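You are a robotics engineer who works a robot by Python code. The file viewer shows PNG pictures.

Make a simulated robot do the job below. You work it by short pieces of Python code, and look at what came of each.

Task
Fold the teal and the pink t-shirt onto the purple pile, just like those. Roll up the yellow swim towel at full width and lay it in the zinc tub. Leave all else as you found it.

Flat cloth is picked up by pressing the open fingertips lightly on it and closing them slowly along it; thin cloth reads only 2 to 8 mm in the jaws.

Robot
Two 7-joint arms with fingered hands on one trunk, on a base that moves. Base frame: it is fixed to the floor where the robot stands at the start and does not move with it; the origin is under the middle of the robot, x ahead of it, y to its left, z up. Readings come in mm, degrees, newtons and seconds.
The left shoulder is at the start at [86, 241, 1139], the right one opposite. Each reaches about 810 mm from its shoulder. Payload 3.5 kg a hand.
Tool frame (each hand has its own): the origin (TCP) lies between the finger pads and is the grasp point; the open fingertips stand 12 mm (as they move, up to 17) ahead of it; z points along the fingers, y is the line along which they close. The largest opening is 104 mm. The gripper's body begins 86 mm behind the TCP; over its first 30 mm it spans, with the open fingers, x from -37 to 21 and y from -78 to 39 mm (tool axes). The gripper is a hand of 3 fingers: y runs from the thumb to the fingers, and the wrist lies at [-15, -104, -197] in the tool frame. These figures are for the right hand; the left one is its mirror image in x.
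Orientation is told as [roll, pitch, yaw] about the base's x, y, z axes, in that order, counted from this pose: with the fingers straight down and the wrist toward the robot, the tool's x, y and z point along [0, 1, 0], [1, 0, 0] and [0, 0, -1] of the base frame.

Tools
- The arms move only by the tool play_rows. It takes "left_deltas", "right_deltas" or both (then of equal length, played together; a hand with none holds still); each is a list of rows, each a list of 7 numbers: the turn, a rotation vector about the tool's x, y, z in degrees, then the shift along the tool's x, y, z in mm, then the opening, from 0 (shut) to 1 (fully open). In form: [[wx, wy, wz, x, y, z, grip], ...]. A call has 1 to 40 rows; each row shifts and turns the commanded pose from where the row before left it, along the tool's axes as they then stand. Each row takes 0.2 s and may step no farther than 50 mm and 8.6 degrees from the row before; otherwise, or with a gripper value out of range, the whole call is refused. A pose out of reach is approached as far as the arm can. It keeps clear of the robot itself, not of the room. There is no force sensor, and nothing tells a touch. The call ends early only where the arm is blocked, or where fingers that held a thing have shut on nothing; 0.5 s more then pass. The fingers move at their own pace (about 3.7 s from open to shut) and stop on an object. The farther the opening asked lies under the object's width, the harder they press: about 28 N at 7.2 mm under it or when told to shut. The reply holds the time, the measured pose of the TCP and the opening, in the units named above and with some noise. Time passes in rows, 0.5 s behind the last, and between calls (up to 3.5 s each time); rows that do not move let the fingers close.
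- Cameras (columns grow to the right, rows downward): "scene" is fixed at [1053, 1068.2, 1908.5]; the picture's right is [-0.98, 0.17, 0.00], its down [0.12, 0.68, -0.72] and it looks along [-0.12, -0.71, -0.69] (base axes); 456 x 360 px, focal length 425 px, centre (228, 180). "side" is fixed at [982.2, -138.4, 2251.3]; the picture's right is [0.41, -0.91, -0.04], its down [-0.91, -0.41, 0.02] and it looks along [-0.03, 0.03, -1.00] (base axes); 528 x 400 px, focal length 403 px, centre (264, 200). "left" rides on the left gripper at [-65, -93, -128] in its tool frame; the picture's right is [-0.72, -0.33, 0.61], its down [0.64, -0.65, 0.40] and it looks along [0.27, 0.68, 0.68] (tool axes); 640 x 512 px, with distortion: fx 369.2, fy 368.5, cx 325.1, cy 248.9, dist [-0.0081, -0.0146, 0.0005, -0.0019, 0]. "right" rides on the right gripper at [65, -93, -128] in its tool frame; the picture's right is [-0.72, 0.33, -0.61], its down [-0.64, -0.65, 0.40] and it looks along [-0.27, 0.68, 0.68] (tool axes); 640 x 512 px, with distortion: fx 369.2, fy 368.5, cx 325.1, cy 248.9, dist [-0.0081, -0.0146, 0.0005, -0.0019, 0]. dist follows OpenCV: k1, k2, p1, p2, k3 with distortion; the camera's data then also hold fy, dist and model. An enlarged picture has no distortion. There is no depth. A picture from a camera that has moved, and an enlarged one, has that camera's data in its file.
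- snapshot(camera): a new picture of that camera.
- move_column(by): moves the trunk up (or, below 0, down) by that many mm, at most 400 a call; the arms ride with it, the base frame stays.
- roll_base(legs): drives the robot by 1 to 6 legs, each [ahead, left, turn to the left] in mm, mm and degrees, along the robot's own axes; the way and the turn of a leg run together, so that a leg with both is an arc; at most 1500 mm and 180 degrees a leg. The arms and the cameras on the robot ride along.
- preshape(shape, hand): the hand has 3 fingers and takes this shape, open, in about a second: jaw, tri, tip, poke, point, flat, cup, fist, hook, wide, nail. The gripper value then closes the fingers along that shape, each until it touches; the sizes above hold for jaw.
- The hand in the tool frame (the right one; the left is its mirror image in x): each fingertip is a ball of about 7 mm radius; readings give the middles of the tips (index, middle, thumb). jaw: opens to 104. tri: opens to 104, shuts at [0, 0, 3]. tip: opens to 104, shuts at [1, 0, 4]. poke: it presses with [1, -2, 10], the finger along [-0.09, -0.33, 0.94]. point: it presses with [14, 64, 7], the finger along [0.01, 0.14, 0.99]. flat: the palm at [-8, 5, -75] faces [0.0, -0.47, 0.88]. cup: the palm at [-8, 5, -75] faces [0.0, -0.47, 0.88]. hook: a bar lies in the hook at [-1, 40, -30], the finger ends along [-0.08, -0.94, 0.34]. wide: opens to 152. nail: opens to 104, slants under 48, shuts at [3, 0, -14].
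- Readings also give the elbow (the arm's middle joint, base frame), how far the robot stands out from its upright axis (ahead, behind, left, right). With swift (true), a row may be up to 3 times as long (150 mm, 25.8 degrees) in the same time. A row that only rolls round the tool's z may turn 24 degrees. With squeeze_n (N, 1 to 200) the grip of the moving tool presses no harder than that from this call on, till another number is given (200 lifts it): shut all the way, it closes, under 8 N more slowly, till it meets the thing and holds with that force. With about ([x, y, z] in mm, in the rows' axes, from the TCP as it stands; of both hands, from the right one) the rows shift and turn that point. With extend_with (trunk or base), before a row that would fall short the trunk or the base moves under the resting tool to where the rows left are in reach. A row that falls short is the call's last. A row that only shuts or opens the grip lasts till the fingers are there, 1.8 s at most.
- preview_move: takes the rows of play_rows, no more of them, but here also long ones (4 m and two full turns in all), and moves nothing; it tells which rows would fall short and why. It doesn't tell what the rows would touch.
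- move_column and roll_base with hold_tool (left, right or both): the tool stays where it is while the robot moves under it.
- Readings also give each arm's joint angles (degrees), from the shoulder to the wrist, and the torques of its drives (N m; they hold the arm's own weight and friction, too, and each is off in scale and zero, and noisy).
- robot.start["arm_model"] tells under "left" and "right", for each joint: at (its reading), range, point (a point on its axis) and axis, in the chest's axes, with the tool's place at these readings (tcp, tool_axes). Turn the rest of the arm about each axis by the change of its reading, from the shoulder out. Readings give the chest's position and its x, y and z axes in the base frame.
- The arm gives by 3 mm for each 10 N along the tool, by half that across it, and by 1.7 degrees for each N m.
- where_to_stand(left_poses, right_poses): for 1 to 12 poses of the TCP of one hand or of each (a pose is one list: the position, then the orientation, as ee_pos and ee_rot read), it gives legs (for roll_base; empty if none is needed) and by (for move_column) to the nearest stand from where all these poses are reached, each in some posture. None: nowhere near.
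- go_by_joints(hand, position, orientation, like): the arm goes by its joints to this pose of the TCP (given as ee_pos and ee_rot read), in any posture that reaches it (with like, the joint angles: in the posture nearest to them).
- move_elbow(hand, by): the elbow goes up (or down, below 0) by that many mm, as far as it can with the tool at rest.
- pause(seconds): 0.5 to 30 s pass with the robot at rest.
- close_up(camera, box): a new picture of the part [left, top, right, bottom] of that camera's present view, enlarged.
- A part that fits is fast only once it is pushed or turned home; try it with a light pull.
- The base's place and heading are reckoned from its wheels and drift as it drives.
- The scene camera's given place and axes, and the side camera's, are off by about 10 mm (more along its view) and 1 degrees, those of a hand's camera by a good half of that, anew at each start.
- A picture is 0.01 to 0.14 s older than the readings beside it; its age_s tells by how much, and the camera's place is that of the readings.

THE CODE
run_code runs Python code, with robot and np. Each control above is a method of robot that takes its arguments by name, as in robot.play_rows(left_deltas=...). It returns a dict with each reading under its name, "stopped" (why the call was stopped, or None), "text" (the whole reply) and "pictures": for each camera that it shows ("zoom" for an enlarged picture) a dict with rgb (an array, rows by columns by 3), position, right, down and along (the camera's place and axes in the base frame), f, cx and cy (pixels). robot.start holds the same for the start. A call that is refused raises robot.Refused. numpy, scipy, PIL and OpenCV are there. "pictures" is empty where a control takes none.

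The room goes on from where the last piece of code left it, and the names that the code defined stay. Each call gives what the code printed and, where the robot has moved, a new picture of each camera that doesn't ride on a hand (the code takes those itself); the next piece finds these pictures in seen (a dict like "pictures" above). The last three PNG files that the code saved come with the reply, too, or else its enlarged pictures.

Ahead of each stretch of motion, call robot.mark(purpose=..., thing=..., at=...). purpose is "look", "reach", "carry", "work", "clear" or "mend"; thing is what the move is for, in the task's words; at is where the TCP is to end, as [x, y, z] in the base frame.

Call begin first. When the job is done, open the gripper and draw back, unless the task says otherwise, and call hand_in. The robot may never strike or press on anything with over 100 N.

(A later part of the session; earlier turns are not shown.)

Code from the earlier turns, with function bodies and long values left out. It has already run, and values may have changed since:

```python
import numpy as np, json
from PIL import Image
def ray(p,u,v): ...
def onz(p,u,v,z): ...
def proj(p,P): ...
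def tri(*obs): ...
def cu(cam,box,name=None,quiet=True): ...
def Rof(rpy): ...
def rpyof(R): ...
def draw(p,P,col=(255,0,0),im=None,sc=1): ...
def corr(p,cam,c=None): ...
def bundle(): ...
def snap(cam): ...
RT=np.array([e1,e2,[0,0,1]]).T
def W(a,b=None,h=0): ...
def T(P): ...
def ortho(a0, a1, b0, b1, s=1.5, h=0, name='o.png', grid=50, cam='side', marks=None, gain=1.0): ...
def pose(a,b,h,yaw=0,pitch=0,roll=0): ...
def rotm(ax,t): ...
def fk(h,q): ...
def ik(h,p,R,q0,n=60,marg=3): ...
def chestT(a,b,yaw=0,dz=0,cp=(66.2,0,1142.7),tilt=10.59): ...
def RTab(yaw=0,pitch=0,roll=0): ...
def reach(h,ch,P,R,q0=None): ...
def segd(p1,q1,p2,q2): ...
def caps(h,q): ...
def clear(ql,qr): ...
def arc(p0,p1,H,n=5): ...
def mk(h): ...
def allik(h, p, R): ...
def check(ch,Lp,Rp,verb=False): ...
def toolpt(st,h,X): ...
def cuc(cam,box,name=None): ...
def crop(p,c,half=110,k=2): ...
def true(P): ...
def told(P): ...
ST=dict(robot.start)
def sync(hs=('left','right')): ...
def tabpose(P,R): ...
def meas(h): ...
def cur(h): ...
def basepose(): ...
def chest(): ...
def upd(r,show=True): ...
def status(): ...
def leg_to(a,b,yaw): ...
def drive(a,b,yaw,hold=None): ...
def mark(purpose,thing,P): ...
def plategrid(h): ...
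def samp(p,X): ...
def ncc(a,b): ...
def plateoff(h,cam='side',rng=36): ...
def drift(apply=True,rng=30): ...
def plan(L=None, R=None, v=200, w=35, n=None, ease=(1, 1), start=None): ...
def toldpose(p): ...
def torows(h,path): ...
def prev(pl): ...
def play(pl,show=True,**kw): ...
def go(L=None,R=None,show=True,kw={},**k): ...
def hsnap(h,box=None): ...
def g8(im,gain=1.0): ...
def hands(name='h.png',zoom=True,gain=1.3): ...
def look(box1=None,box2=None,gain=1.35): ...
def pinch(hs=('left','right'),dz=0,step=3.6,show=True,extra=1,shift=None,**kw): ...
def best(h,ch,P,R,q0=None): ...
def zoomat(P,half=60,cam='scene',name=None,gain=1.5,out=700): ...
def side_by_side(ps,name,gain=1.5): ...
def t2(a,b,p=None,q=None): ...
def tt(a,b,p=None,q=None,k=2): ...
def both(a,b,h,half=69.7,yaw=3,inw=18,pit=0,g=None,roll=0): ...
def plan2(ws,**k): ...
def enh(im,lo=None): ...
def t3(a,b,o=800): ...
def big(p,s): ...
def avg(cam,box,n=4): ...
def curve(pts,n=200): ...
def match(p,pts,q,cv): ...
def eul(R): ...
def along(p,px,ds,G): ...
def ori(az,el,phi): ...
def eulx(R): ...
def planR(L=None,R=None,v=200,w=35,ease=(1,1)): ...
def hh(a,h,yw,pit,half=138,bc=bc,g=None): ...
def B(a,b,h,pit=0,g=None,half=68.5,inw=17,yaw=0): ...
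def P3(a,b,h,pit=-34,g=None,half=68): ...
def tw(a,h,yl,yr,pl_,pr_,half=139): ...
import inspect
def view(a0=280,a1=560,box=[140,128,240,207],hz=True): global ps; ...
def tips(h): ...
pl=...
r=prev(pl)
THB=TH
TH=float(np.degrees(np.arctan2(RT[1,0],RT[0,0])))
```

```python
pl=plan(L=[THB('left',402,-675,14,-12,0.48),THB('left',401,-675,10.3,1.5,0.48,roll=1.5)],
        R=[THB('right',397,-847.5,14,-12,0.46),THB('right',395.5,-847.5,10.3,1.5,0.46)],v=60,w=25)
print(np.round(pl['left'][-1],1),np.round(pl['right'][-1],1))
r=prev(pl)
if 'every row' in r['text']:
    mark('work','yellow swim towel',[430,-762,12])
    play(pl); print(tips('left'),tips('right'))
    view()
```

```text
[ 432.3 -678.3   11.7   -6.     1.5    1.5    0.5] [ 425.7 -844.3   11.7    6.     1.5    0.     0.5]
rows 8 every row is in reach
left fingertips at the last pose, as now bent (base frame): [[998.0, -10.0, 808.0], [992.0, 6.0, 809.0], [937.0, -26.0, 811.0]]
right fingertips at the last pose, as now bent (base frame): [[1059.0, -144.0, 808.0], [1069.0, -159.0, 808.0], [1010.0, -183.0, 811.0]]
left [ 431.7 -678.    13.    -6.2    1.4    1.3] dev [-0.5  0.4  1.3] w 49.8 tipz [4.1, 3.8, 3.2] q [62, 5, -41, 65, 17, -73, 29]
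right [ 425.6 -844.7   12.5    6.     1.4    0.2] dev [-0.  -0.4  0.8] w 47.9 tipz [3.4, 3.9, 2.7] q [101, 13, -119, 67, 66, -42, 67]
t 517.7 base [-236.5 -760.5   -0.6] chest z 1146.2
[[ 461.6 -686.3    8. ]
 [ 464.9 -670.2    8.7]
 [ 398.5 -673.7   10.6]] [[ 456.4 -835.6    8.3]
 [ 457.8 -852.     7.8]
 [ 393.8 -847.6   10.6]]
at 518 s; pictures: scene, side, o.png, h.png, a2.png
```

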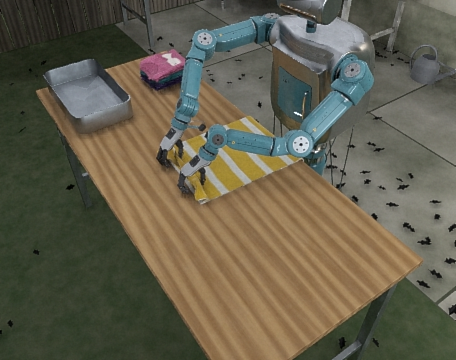

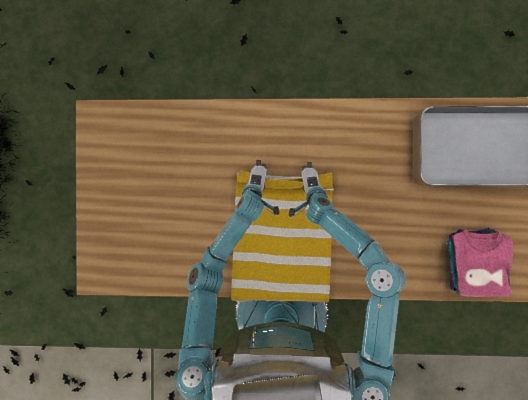

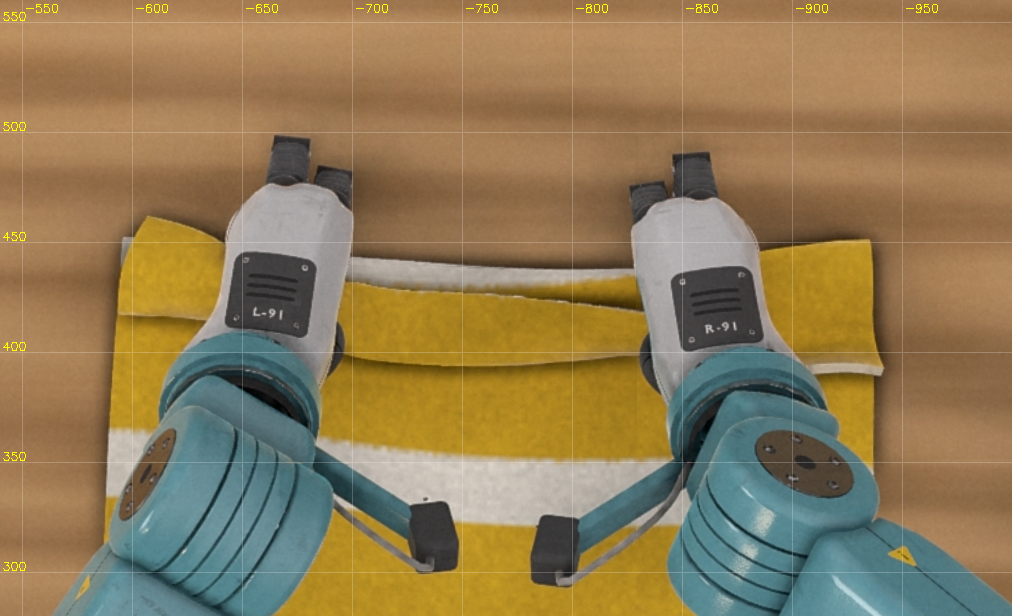

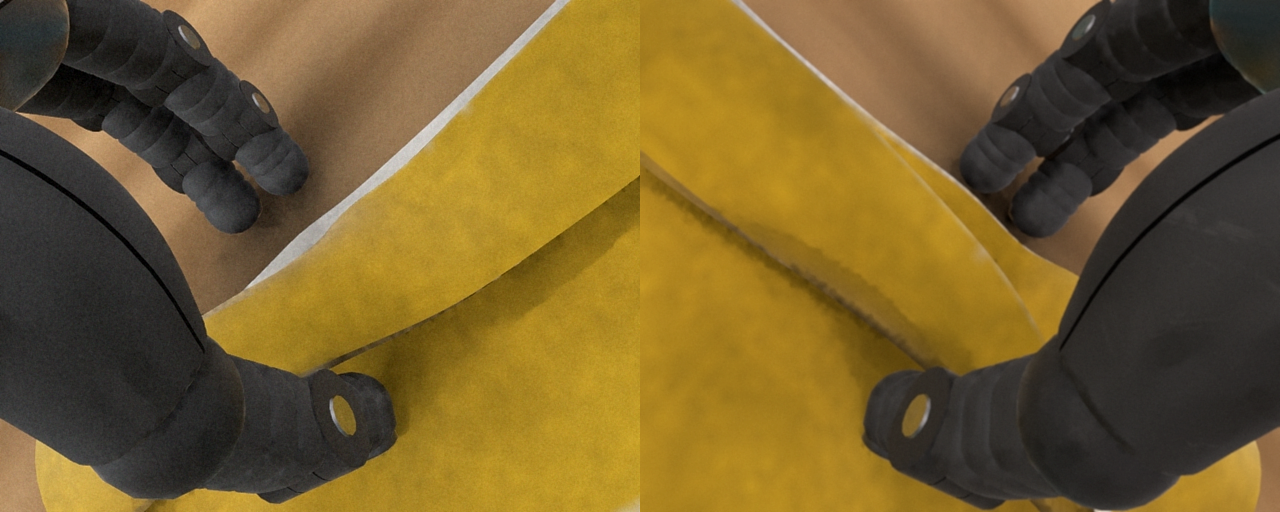

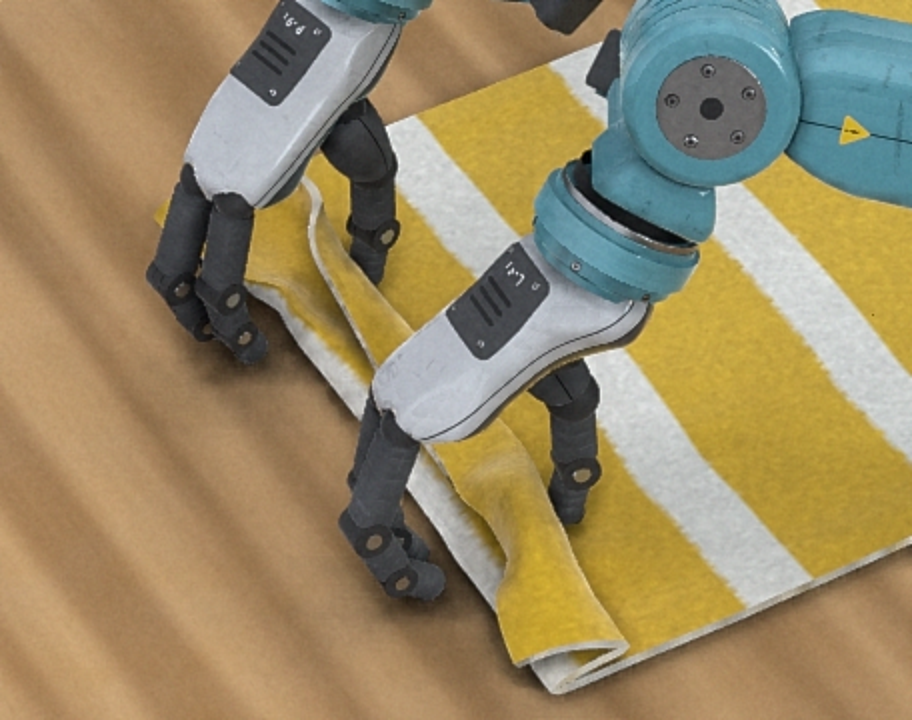

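```python
pl=plan(L=[THB('left',401,-675,10.2,1.5,0.33,roll=1.5),THB('left',402,-675,10.5,-8,0.27,roll=1),THB('left',402,-675,11,-22,0.25)],
        R=[THB('right',395.5,-847.5,10.2,1.5,0.31),THB('right',396,-847.5,10.5,-8,0.25),THB('right',396,-847.5,11,-22,0.23)],v=40,w=20)
r=prev(pl)
if 'every row' in r['text']:
    mark('work','yellow swim towel',[420,-762,20])
    play(pl); print(tips('left'),tips('right'))
    view()
```

```text
rows 11 every row is in reach
left fingertips at the last pose, as now bent (base frame): [[985.0, -15.0, 830.0], [980.0, 2.0, 830.0], [927.0, -30.0, 807.0]]
right fingertips at the last pose, as now bent (base frame): [[1047.0, -152.0, 829.0], [1056.0, -167.0, 829.0], [1001.0, -189.0, 806.0]]
left [ 417.6 -676.3   21.3   -5.8  -21.8   -0.1] dev [-0.9  0.4  1.2] w 25.8 tipz [3.7, 3.8, 2.3] q [46, 14, -43, 89, -3, -60, 43]
right [ 412.3 -846.    20.6    5.9  -22.1   -0.1] dev [ 0.9 -0.2  0.9] w 23.0 tipz [4.1, 4.1, 2.8] q [97, 22, -120, 90, 14, -53, 108]
t 520.4 base [-236.5 -760.5   -0.6] chest z 1145.7
[[ 436.1 -683.7   25. ]
 [ 438.6 -667.4   25.2]
 [ 399.8 -674.8   11.7]] [[ 430.6 -838.4   23.9]
 [ 432.2 -854.8   23.9]
 [ 396.  -847.3   10.9]]
at 521 s; pictures: scene, side, o.png, h.png, a2.png
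```

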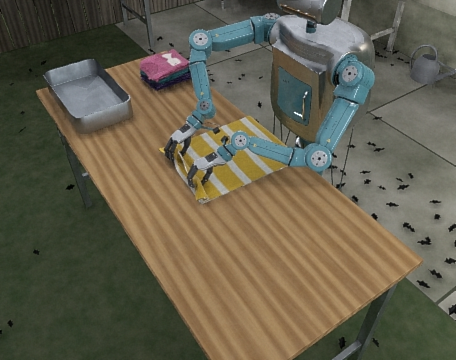

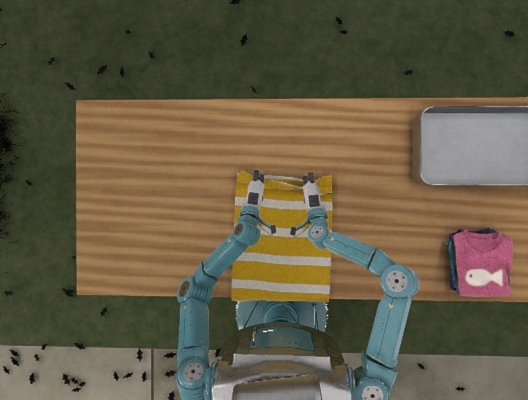

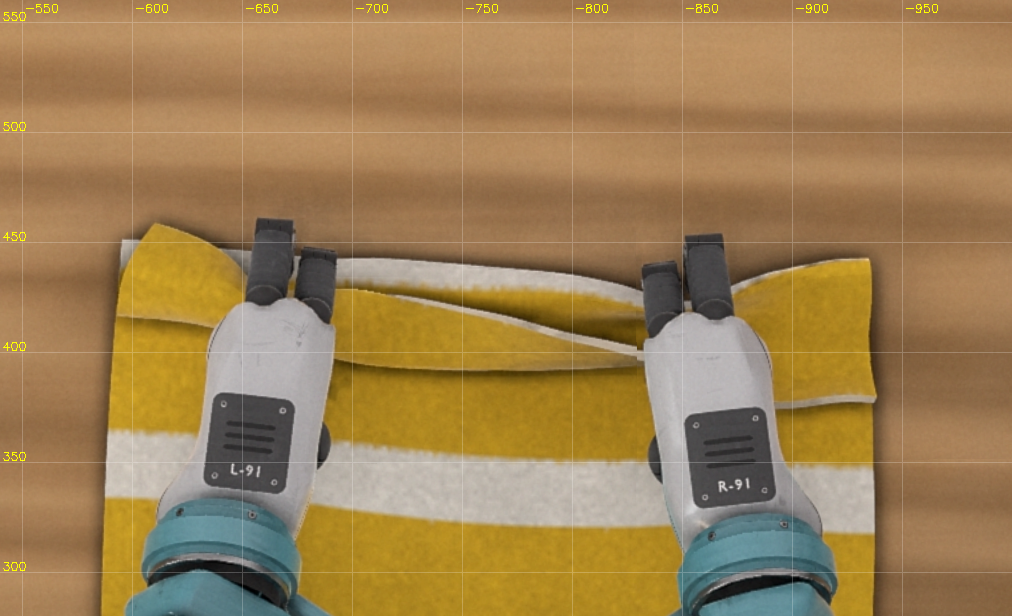

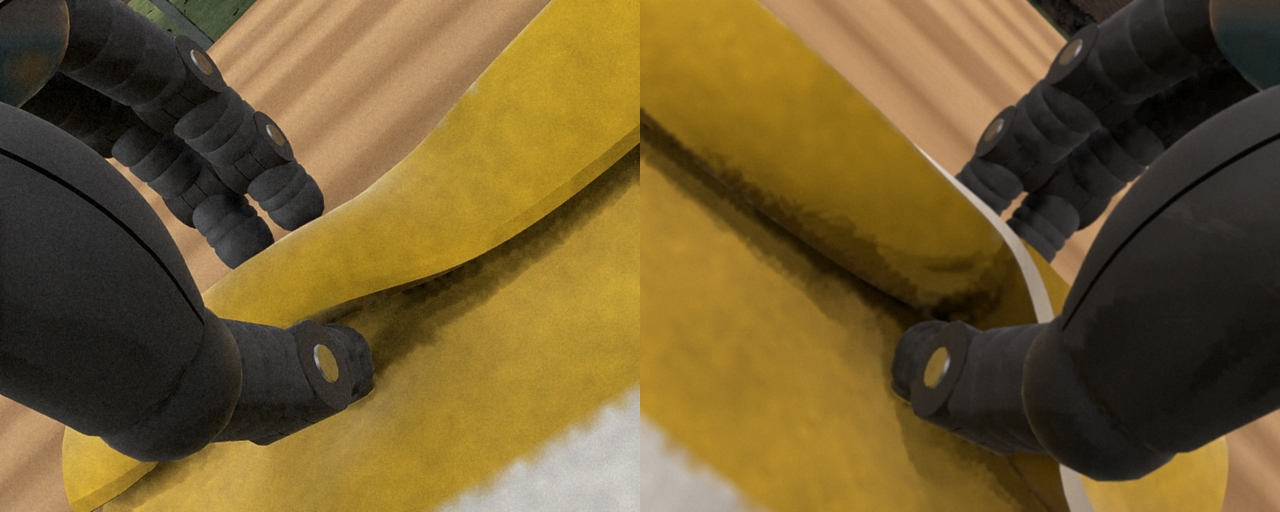

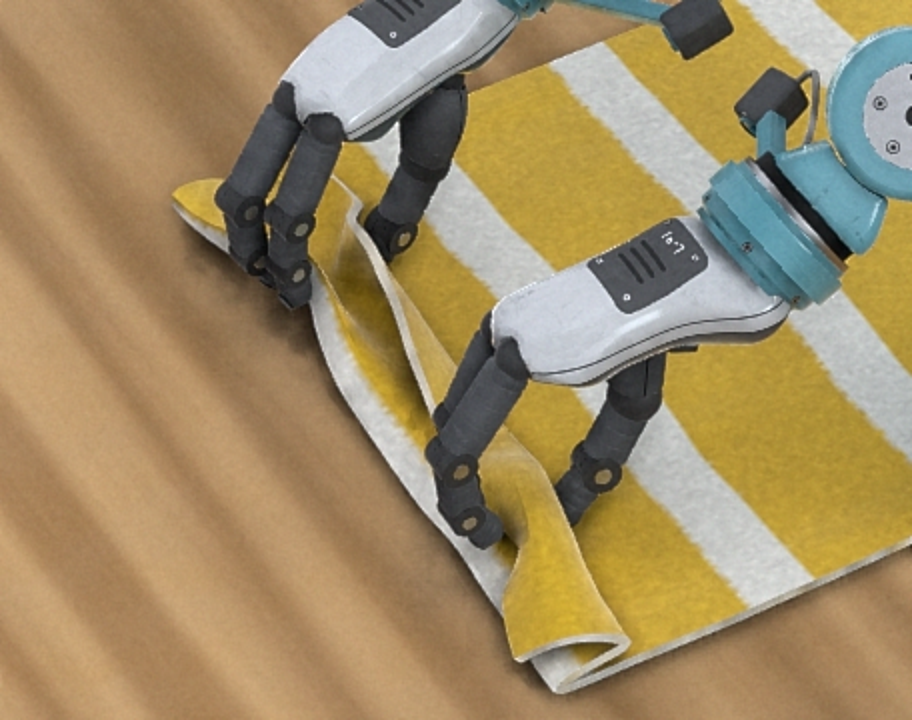

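```python
pl=plan(L=[THB('left',402,-675,10.6,-14,0.40),THB('left',402,-675,10.2,1.5,0.44,roll=1.5)],
        R=[THB('right',397,-847.5,11.2,-25,0.12),THB('right',399,-847.5,11.5,-25,0.0)],v=40,w=20)
r=prev(pl)
if 'every row' in r['text']:
    mark('mend','yellow swim towel',[430,-678,12])
    play(pl,squeeze_n=9); print(tips('left'),tips('right'))
    view()
```

```text
rows 9 every row is in reach
left fingertips at the last pose, as now bent (base frame): [[987.0, -14.0, 809.0], [981.0, 2.0, 809.0], [947.0, -23.0, 811.0]]
right fingertips at the last pose, as now bent (base frame): [[1030.0, -163.0, 822.0], [1039.0, -178.0, 822.0], [1003.0, -188.0, 807.0]]
left [ 431.5 -677.8   12.5   -6.1    1.4    1.5] dev [0.4 0.3 0.9] w 44.7 tipz [3.5, 4.1, 2.4] q [62, 5, -42, 65, 17, -73, 30]
right [ 403.  -847.4   16.6    5.8  -24.9    0.1] dev [ 0.4 -0.3  1. ] w 12.5 tipz [3.8, 1.9, 1.0] q [95, 23, -120, 92, 8, -57, 111]
t 524.0 base [-236.5 -760.5   -0.6] chest z 1145.7
[[ 460.8 -686.3    8.1]
 [ 461.5 -669.5    8. ]
 [ 401.6 -675.2   10.8]] [[ 413.6 -840.4   17.6]
 [ 415.2 -858.2   19.6]
 [ 393.7 -847.6   11.2]]
at 524 s; pictures: scene, side, o.png, h.png, a2.png
```

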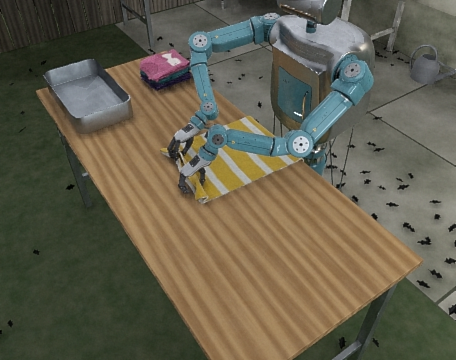

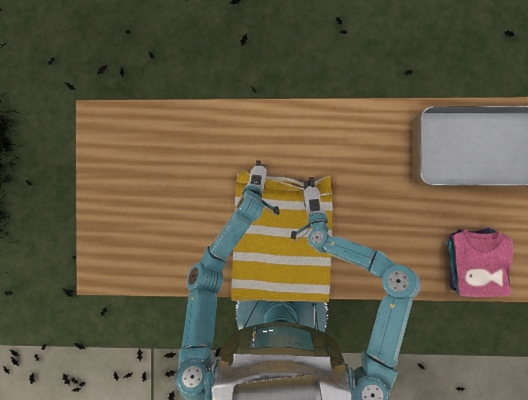

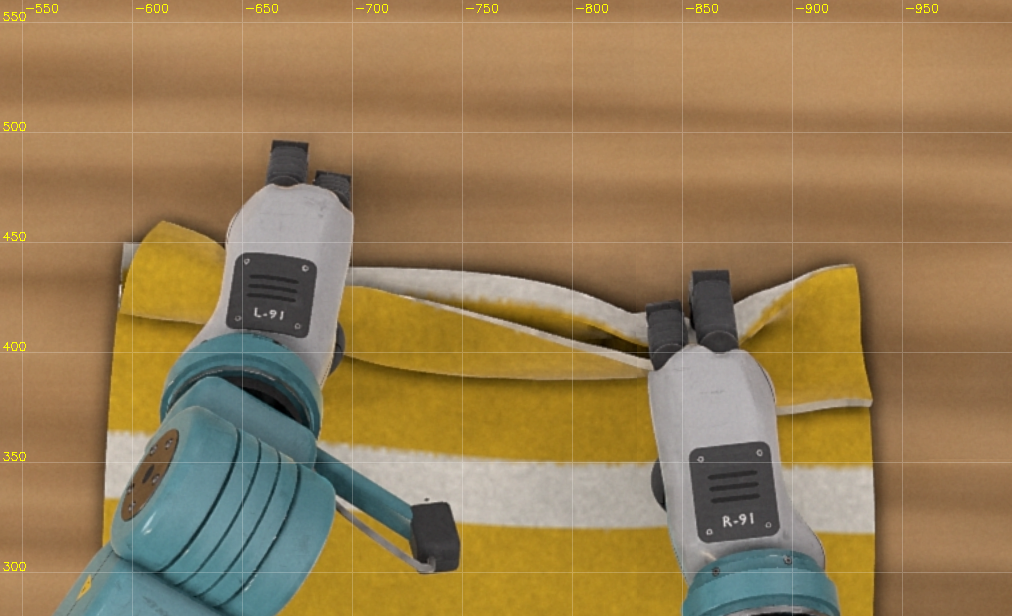

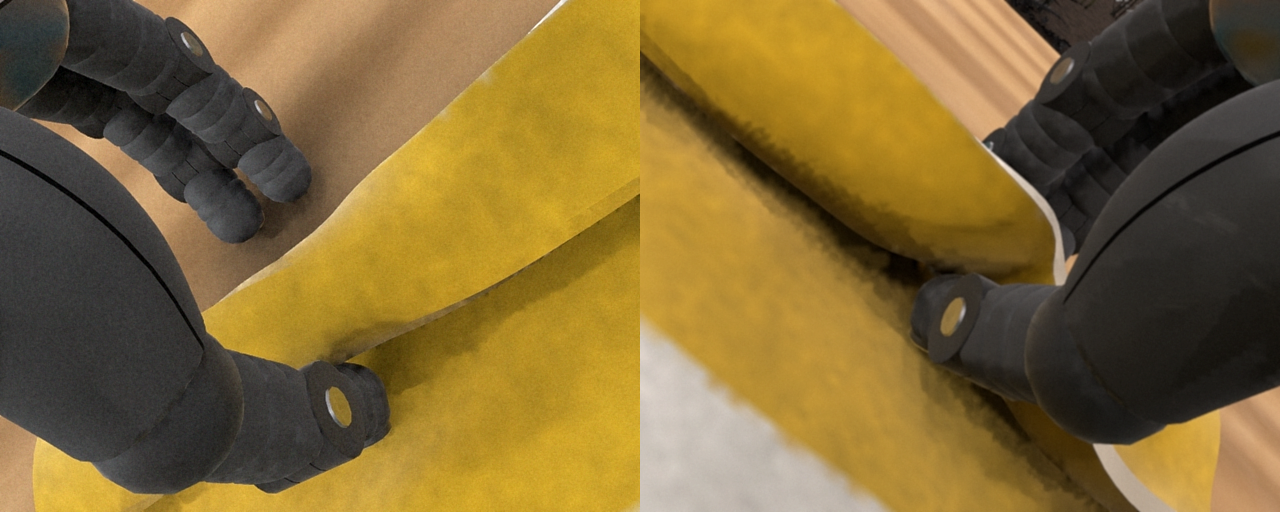

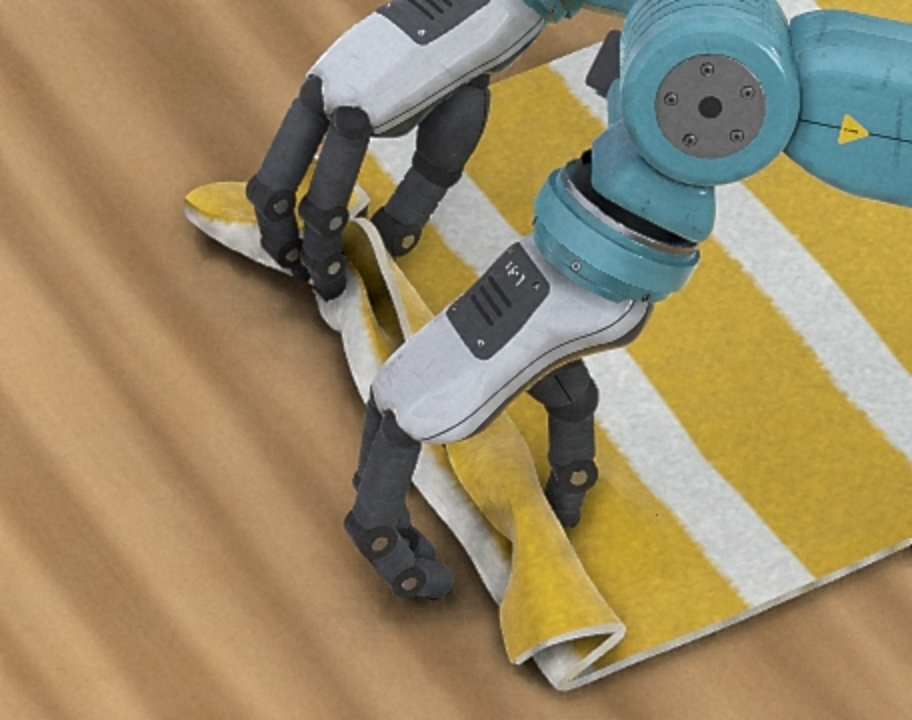

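```python
pl=plan(L=[THB('left',402,-675,10.0,3,0.21,roll=1.5),THB('left',402,-675,10.5,-6,0.16,roll=1),THB('left',402,-675,11,-22,0.14)],v=40,w=22)
r=prev(pl)
if 'every row' in r['text']:
    mark('work','yellow swim towel',[410,-676,17])
    play(pl,squeeze_n=9); print(tips('left'),tips('right'))
    view()
```

```text
rows 12 every row is in reach
left fingertips at the last pose, as now bent (base frame): [[979.0, -17.0, 827.0], [972.0, -1.0, 827.0], [924.0, -31.0, 806.0]]
left [ 412.8 -676.2   18.6   -6.   -22.     0.1] dev [-0.1 -0.1  0.8] w 17.5 tipz [3.2, 2.8, 1.3] q [46, 15, -44, 90, -4, -60, 44]
right [ 403.  -847.5   16.4    5.8  -24.9    0.1] dev [ 0.5 -0.4  0.8] w 12.0 tipz [3.8, 2.9, 1.0] q [95, 23, -120, 92, 8, -57, 111]
t 527.0 base [-236.5 -760.5   -0.6] chest z 1146.1
[[ 423.8 -684.    19.9]
 [ 428.3 -666.9   21.5]
 [ 403.7 -675.4   13.5]] [[ 413.6 -840.5   17.4]
 [ 414.8 -857.3   18.2]
 [ 393.7 -847.8   11. ]]
at 527 s; pictures: scene, side, o.png, h.png, a2.png
```

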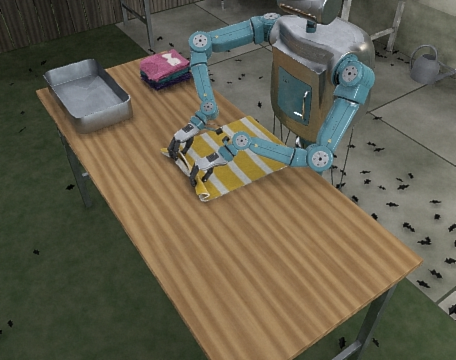

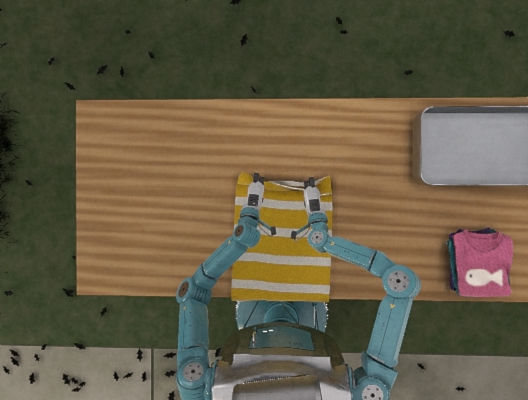

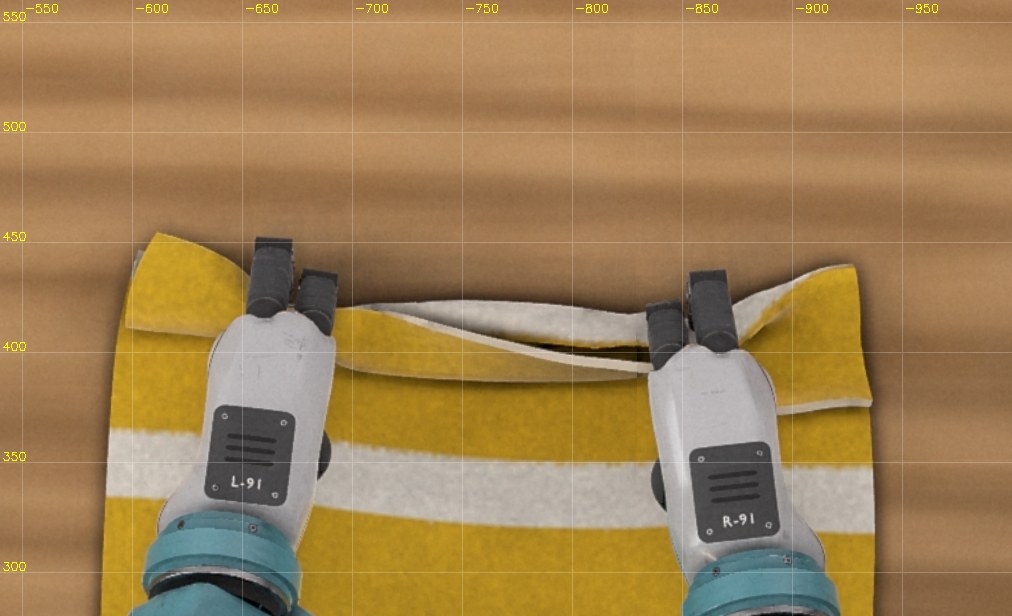

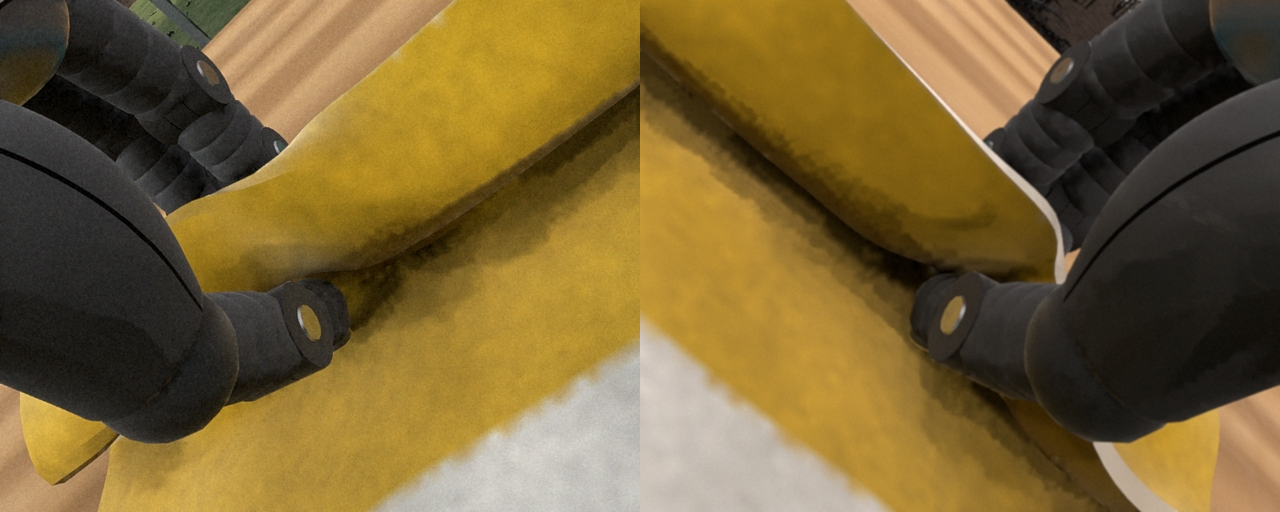

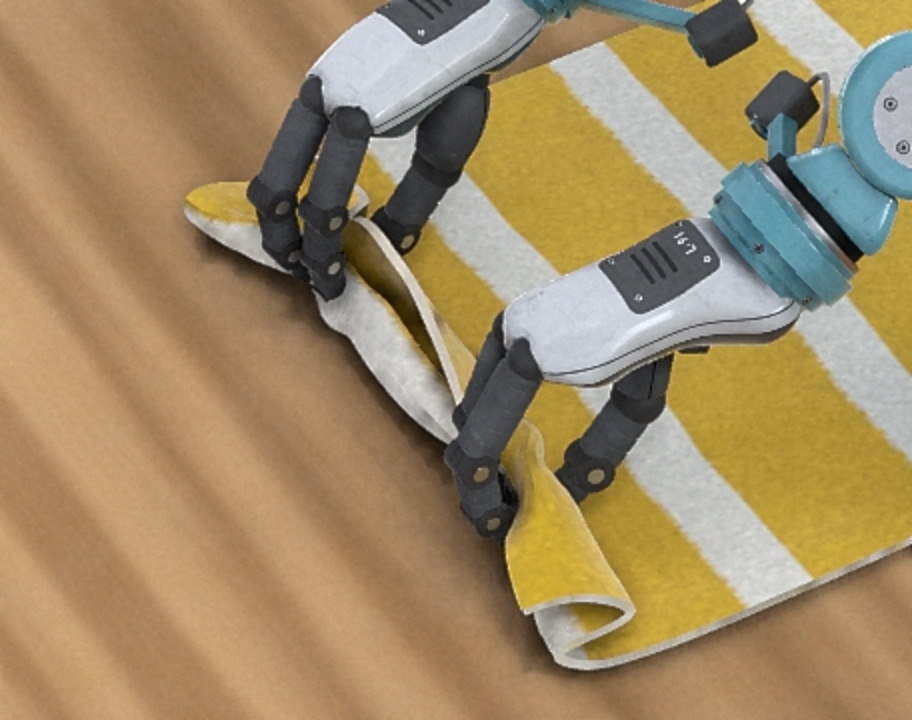

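```python
p=cuc('scene',[152,142,228,202]); Image.fromarray(g8(p['rgb'],1.3)).resize((1140,900),Image.BICUBIC).save('a2.png')
ps=hands('h.png',zoom=False)
raw=ortho(340,490,-960,-570,s=3.2,h=15,name='o.png',gain=1.3)
for j in robot.start['arm_model']['right']['joints'] if 'joints' in robot.start['arm_model']['right'] else [robot.start['arm_model']['right']]: print(j)
```

```text
{'at': [95.36, 36.67, -83.12, 130.33, 52.03, -96.43, 89.3], 'range': [[-66.0, 170.0], [-23.0, 147.0], [-147.0, 147.0], [2.0, 144.0], [-164.0, 164.0], [-115.0, 115.0], [-172.0, 172.0]], 'point': [[20.0, -173.5, 0.0], [20.0, -240.5, 0.0], [92.3, -294.6, 6.8], [277.5, -397.8, 27.6], [299.0, -307.5, 40.0], [284.8, -119.4, 56.1], [325.4, -119.4, 19.0]], 'axis': [[0.0, -1.0, 0.0], [0.0934, 0.0, -0.9956], [0.7986, -0.5972, 0.0749], [-0.1639, -0.0961, 0.9818], [-0.0753, 0.9936, 0.0847], [0.6746, -0.0118, 0.7381], [0.7382, 0.0008, -0.6746]], 'slides': [False, False, False, False, False, False, False], 'tcp': [423.7, -104.2, -118.7], 'tool_axes': [[-0.0009, 1.0, 0.0002], [0.983, 0.0008, 0.1835], [0.1835, 0.0003, -0.983]]}
at 527 s; pictures: a2.png, h.png, o.png
```

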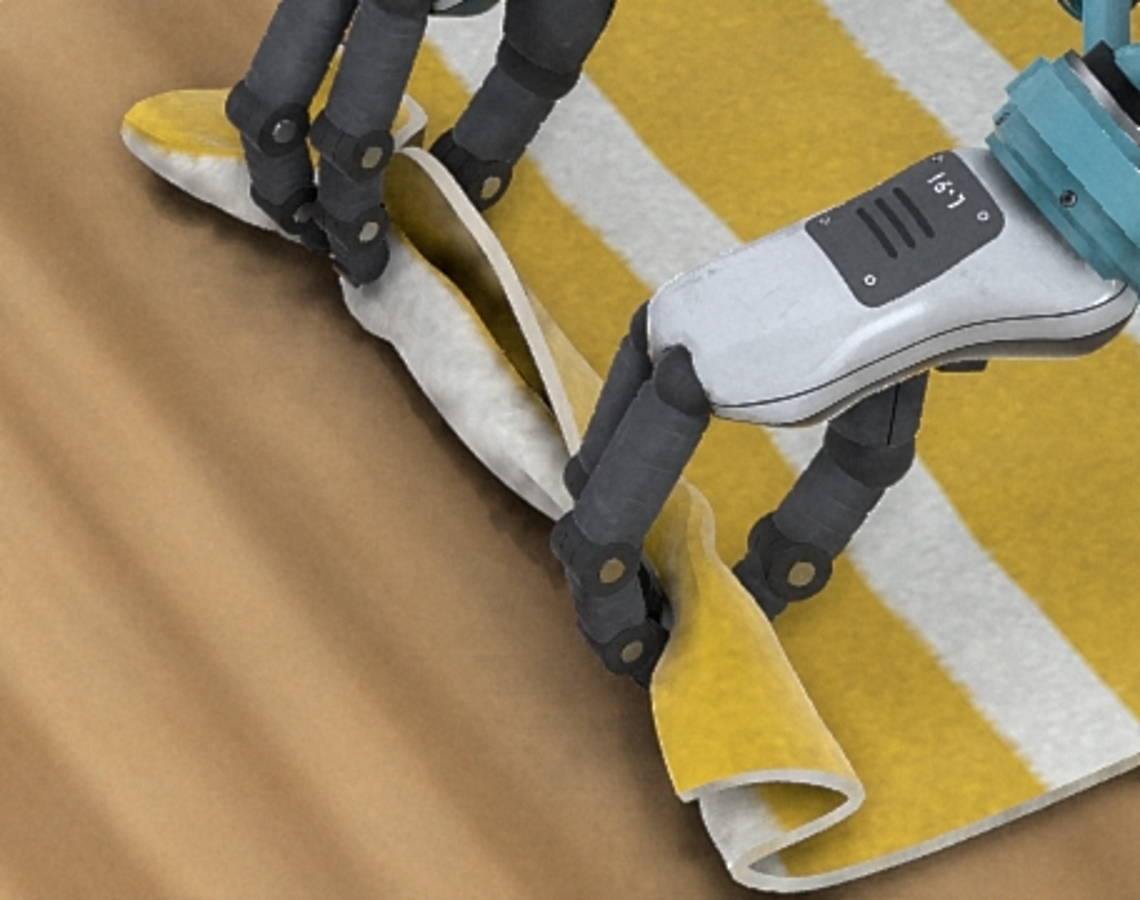

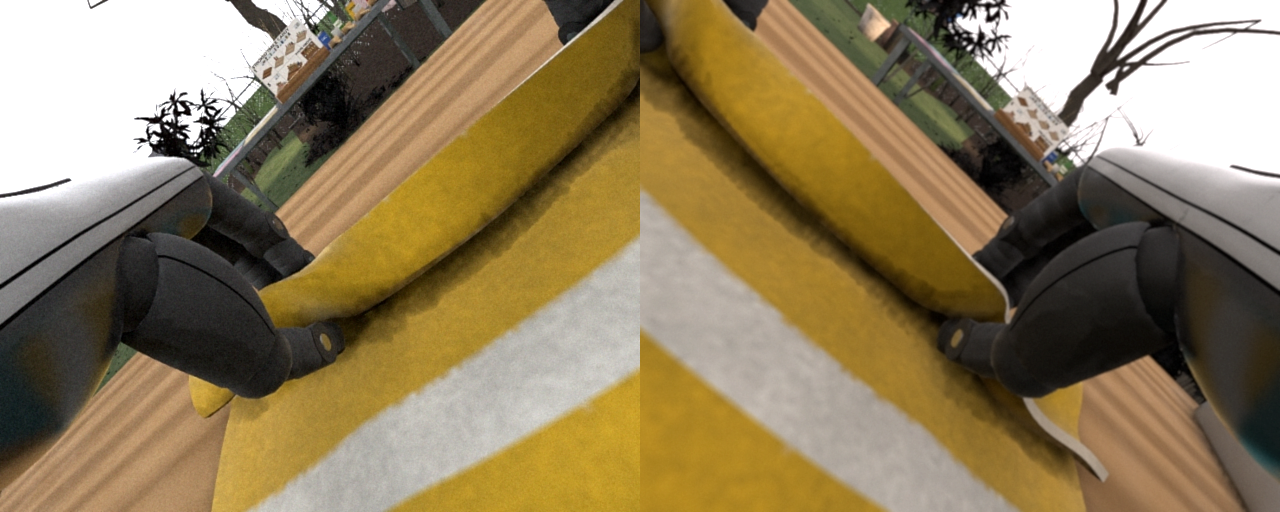

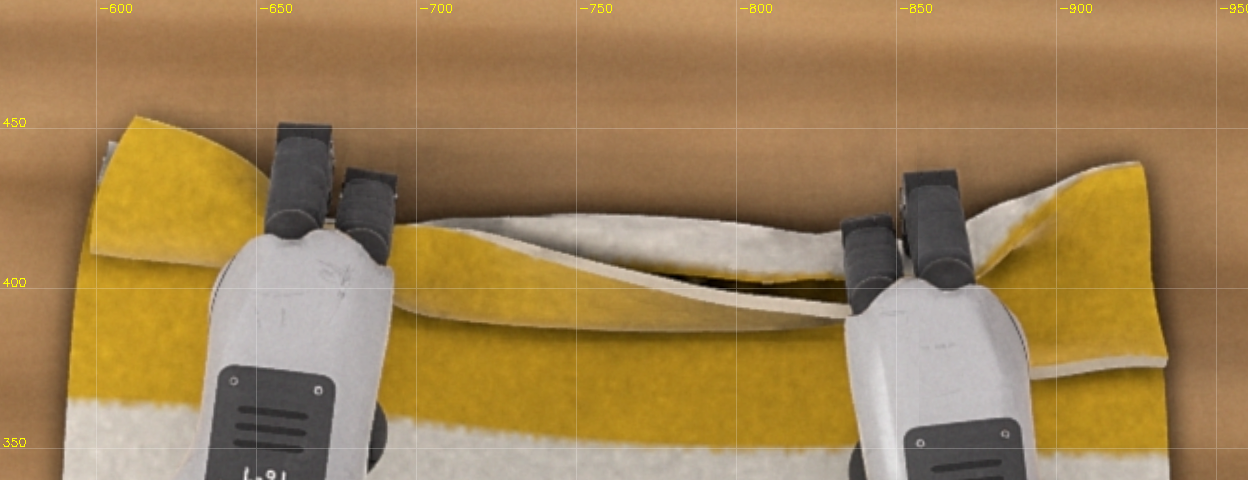

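```python
pS=cuc('side',[230,160,342,245]); pC=cuc('scene',[152,142,228,202])
Image.fromarray(g8(pS['rgb'],1.3)).resize((1056,800),Image.BICUBIC).save('a1.png')
Image.fromarray(g8(pC['rgb'],1.3)).resize((912,720),Image.BICUBIC).save('a2.png')
pL=hsnap('left',[150,200,450,440]); pR=hsnap('right',[280,230,630,510])
Image.fromarray(np.hstack([g8(pL['rgb'],1.4),g8(pR['rgb'],1.4)])).save('h.png')
print(pS['rgb'].shape,pC['rgb'].shape,pL['rgb'].shape,pR['rgb'].shape)
```

```text
(400, 528, 3) (360, 456, 3) (512, 640, 3) (512, 640, 3)
at 527 s; pictures: a1.png, a2.png, h.png
```

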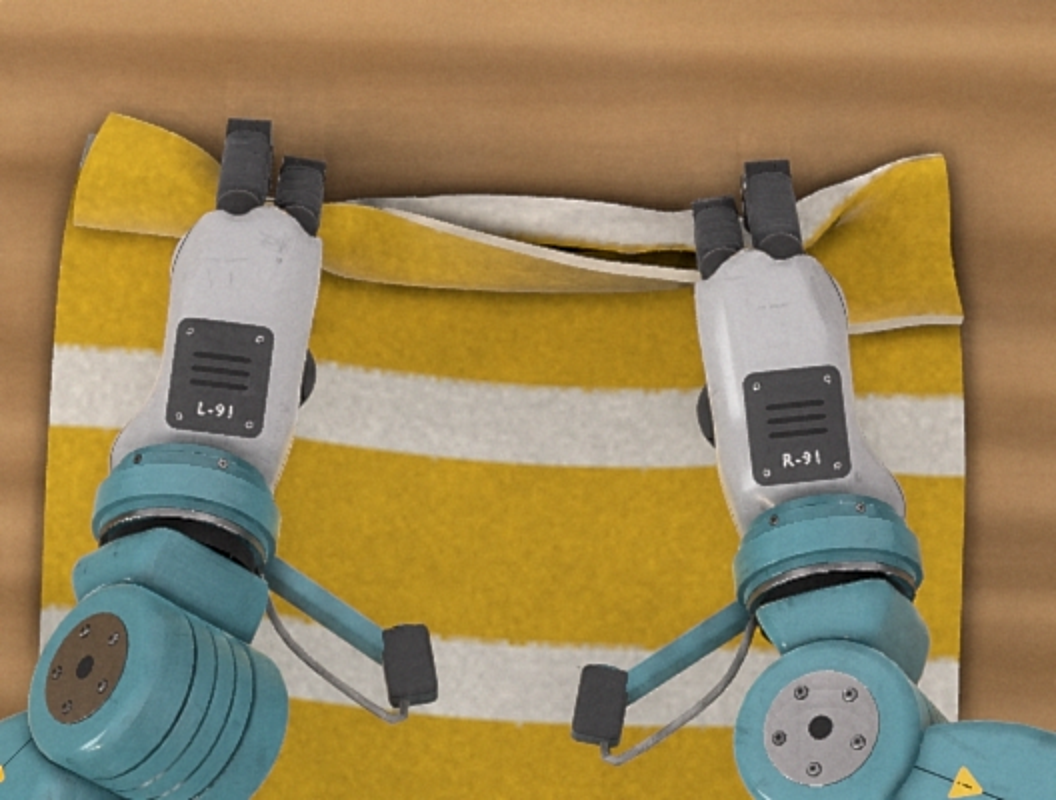

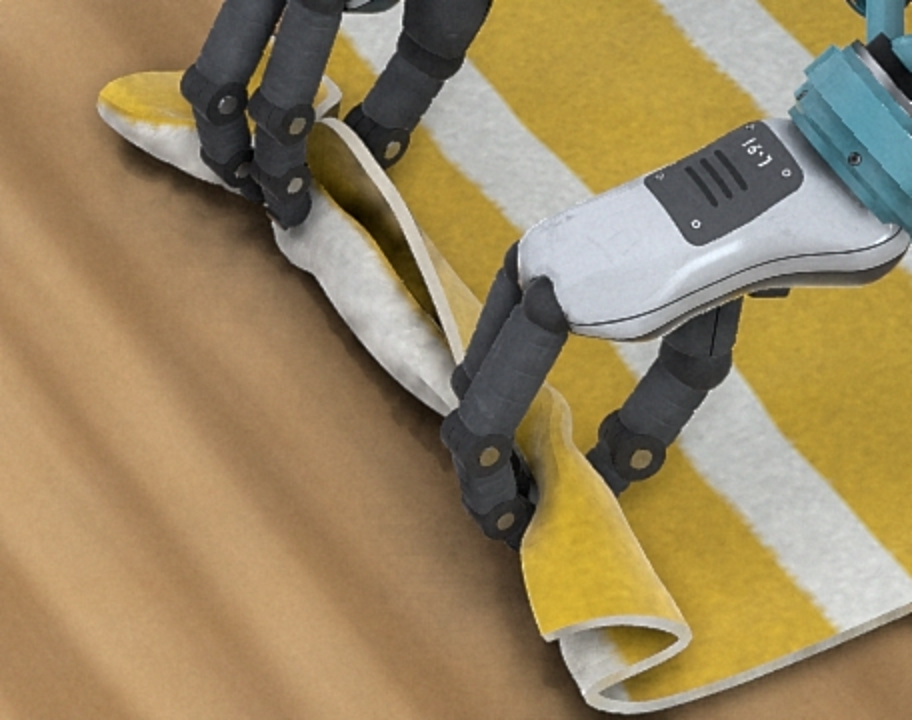

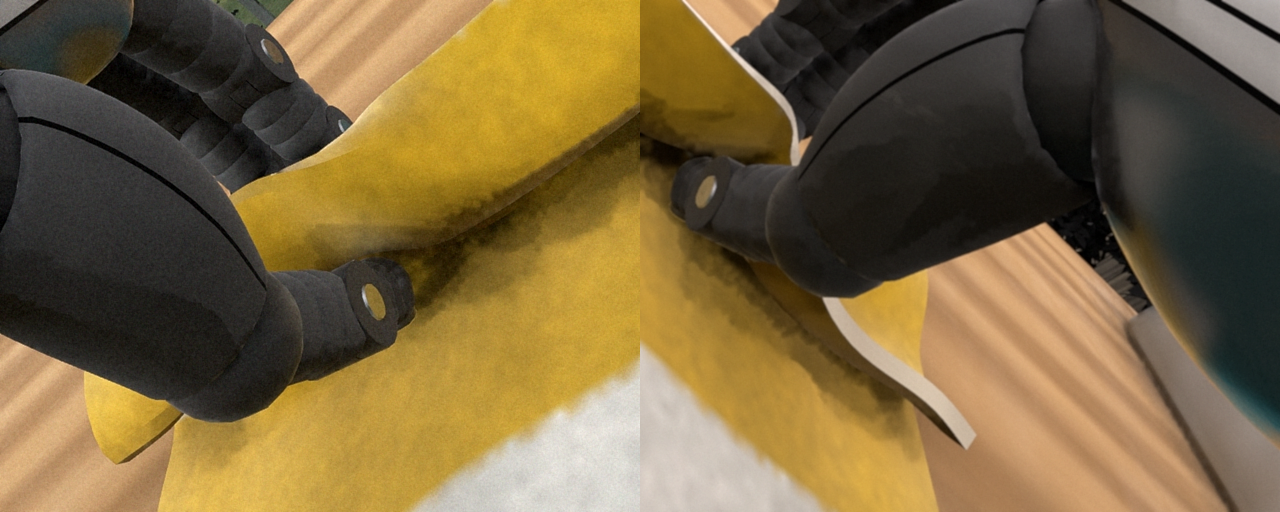

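```python
def t2(*o):
    X,e=tri(*o); print(T(X).round(1),e)
print('left corner'); t2((pS,110/2,113/2),(pC,541/2,636/2))
print('left ridge end'); t2((pS,74/2,224/2),(pC,690/2,634/2)); t2((pS,74/2,224/2),(pL,118,463))
print('left fold end'); t2((pS,88/2,136/2),(pC,586/2,696/2))
print('right corner'); t2((pS,962/2,319/2),(pR,970-640,441))
print('left hem'); match(pS,[(150/2,122/2),(190/2,138/2),(215/2,156/2)],pC,[(541/2,636/2),(527/2,595/2),(522/2,545/2),(533/2,510/2),(535/2,480/2)])
print('right hem'); match(pS,[(930/2,319/2),(890/2,323/2),(855/2,327/2)],pR,[(330,441),(290,395),(235,355),(200,325),(190,300)])
print('mid hem'); match(pS,[(690/2,275/2),(620/2,267/2),(550/2,253/2),(480/2,234/2)],pC,[(325/2,122/2),(350/2,138/2),(390/2,195/2),(425/2,265/2),(460/2,360/2)])
```

```text
left corner
[ 453.4 -614.8   36.1] [1.2, 1.2]
left ridge end
[ 411.9 -600.2   25. ] [1.0, 1.0]
[ 411.8 -600.3   23. ] [1.1, 1.1]
left fold end
[ 445.7 -604.4   15.1] [1.2, 1.2]
right corner
[ 377.6 -933.7   18.2] [0.5, 0.5]
left hem
(75.0, 61.0) [267. 307.] [ 449. -629.   31.] 0.0
(95.0, 69.0) [262. 279.] [ 443. -644.   38.] 0.0
(107.5, 78.0) [266. 306.] [ 438. -652.    6.] 0.0
right hem
(465.0, 159.5) [305. 413.] [ 377. -922.   20.] 0.0
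(445.0, 161.5) [268. 379.] [ 376. -907.   21.] 0.0
(427.5, 163.5) [230. 350.] [ 374. -894.   21.] 0.0
mid hem
(345.0, 137.5) [179.  75.] [ 393. -831.   42.] 0.0
(310.0, 133.5) [195.  98.] [ 396. -805.   42.] 0.0
(275.0, 126.5) [209. 125.] [ 401. -779.   40.] 0.0
(240.0, 117.0) [220. 154.] [ 408. -753.   39.] 0.0
at 527 s; pictures: none, as the robot has not moved
```

```python
def FG(h,fa,b,fh,pit,g,yaw=None,roll=0):
    yaw=(-6 if h=='left' else 6) if yaw is None else yaw
    Rm=RT.T@RTab(yaw,pit,roll); off=np.array([0,(7+52*g),3.7])
    P_=np.array([fa,b,fh])-Rm@off
    return [*P_,yaw,pit,roll,g]
pl=plan(L=[FG('left',428,-675,23,-10,0.34),FG('left',431,-648,30,-10,0.35),FG('left',421,-645,44,-14,0.22)],
        R=[THB('right',388,-848,12.8,-38,0.28),THB('right',385,-880,13,-41,0.28),THB('right',384,-885,13.5,-41,0.2)],v=60,w=25)
r=prev(pl)
if 'every row' in r['text']:
    mark('mend','yellow swim towel',[400,-765,40])
    play(pl); print(tips('left'),tips('right'))
    view(box=[150,140,230,203])
```

```text
rows 13 every row is in reach
left fingertips at the last pose, as now bent (base frame): [[938.0, 2.0, 845.0], [934.0, 18.0, 845.0], [916.0, 0.0, 842.0]]
right fingertips at the last pose, as now bent (base frame): [[1033.0, -204.0, 831.0], [1041.0, -219.0, 832.0], [1020.0, -218.0, 820.0]]
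left [ 402.3 -643.2   43.4   -6.   -14.1   -0. ] dev [ 0.  -0.2  0.3] w 23.2 tipz [3.3, 4.3, 3.5] q [49, 18, -40, 94, 9, -70, 37]
right [ 395.1 -884.1   26.     5.8  -41.1    0.2] dev [ 0.5 -0.2  0.3] w 19.0 tipz [4.4, 3.7, 2.5] q [89, 30, -122, 98, -19, -67, 123]
t 531.1 base [-236.5 -760.5   -0.6] chest z 1145.7
[[ 420.  -651.4   44.6]
 [ 423.6 -634.2   44. ]
 [ 385.2 -641.2   35.4]] [[ 409.9 -876.8   33.6]
 [ 411.9 -893.5   34.8]
 [ 383.5 -885.3   12.5]]
at 531 s; pictures: scene, side, o.png, h.png, a2.png
```

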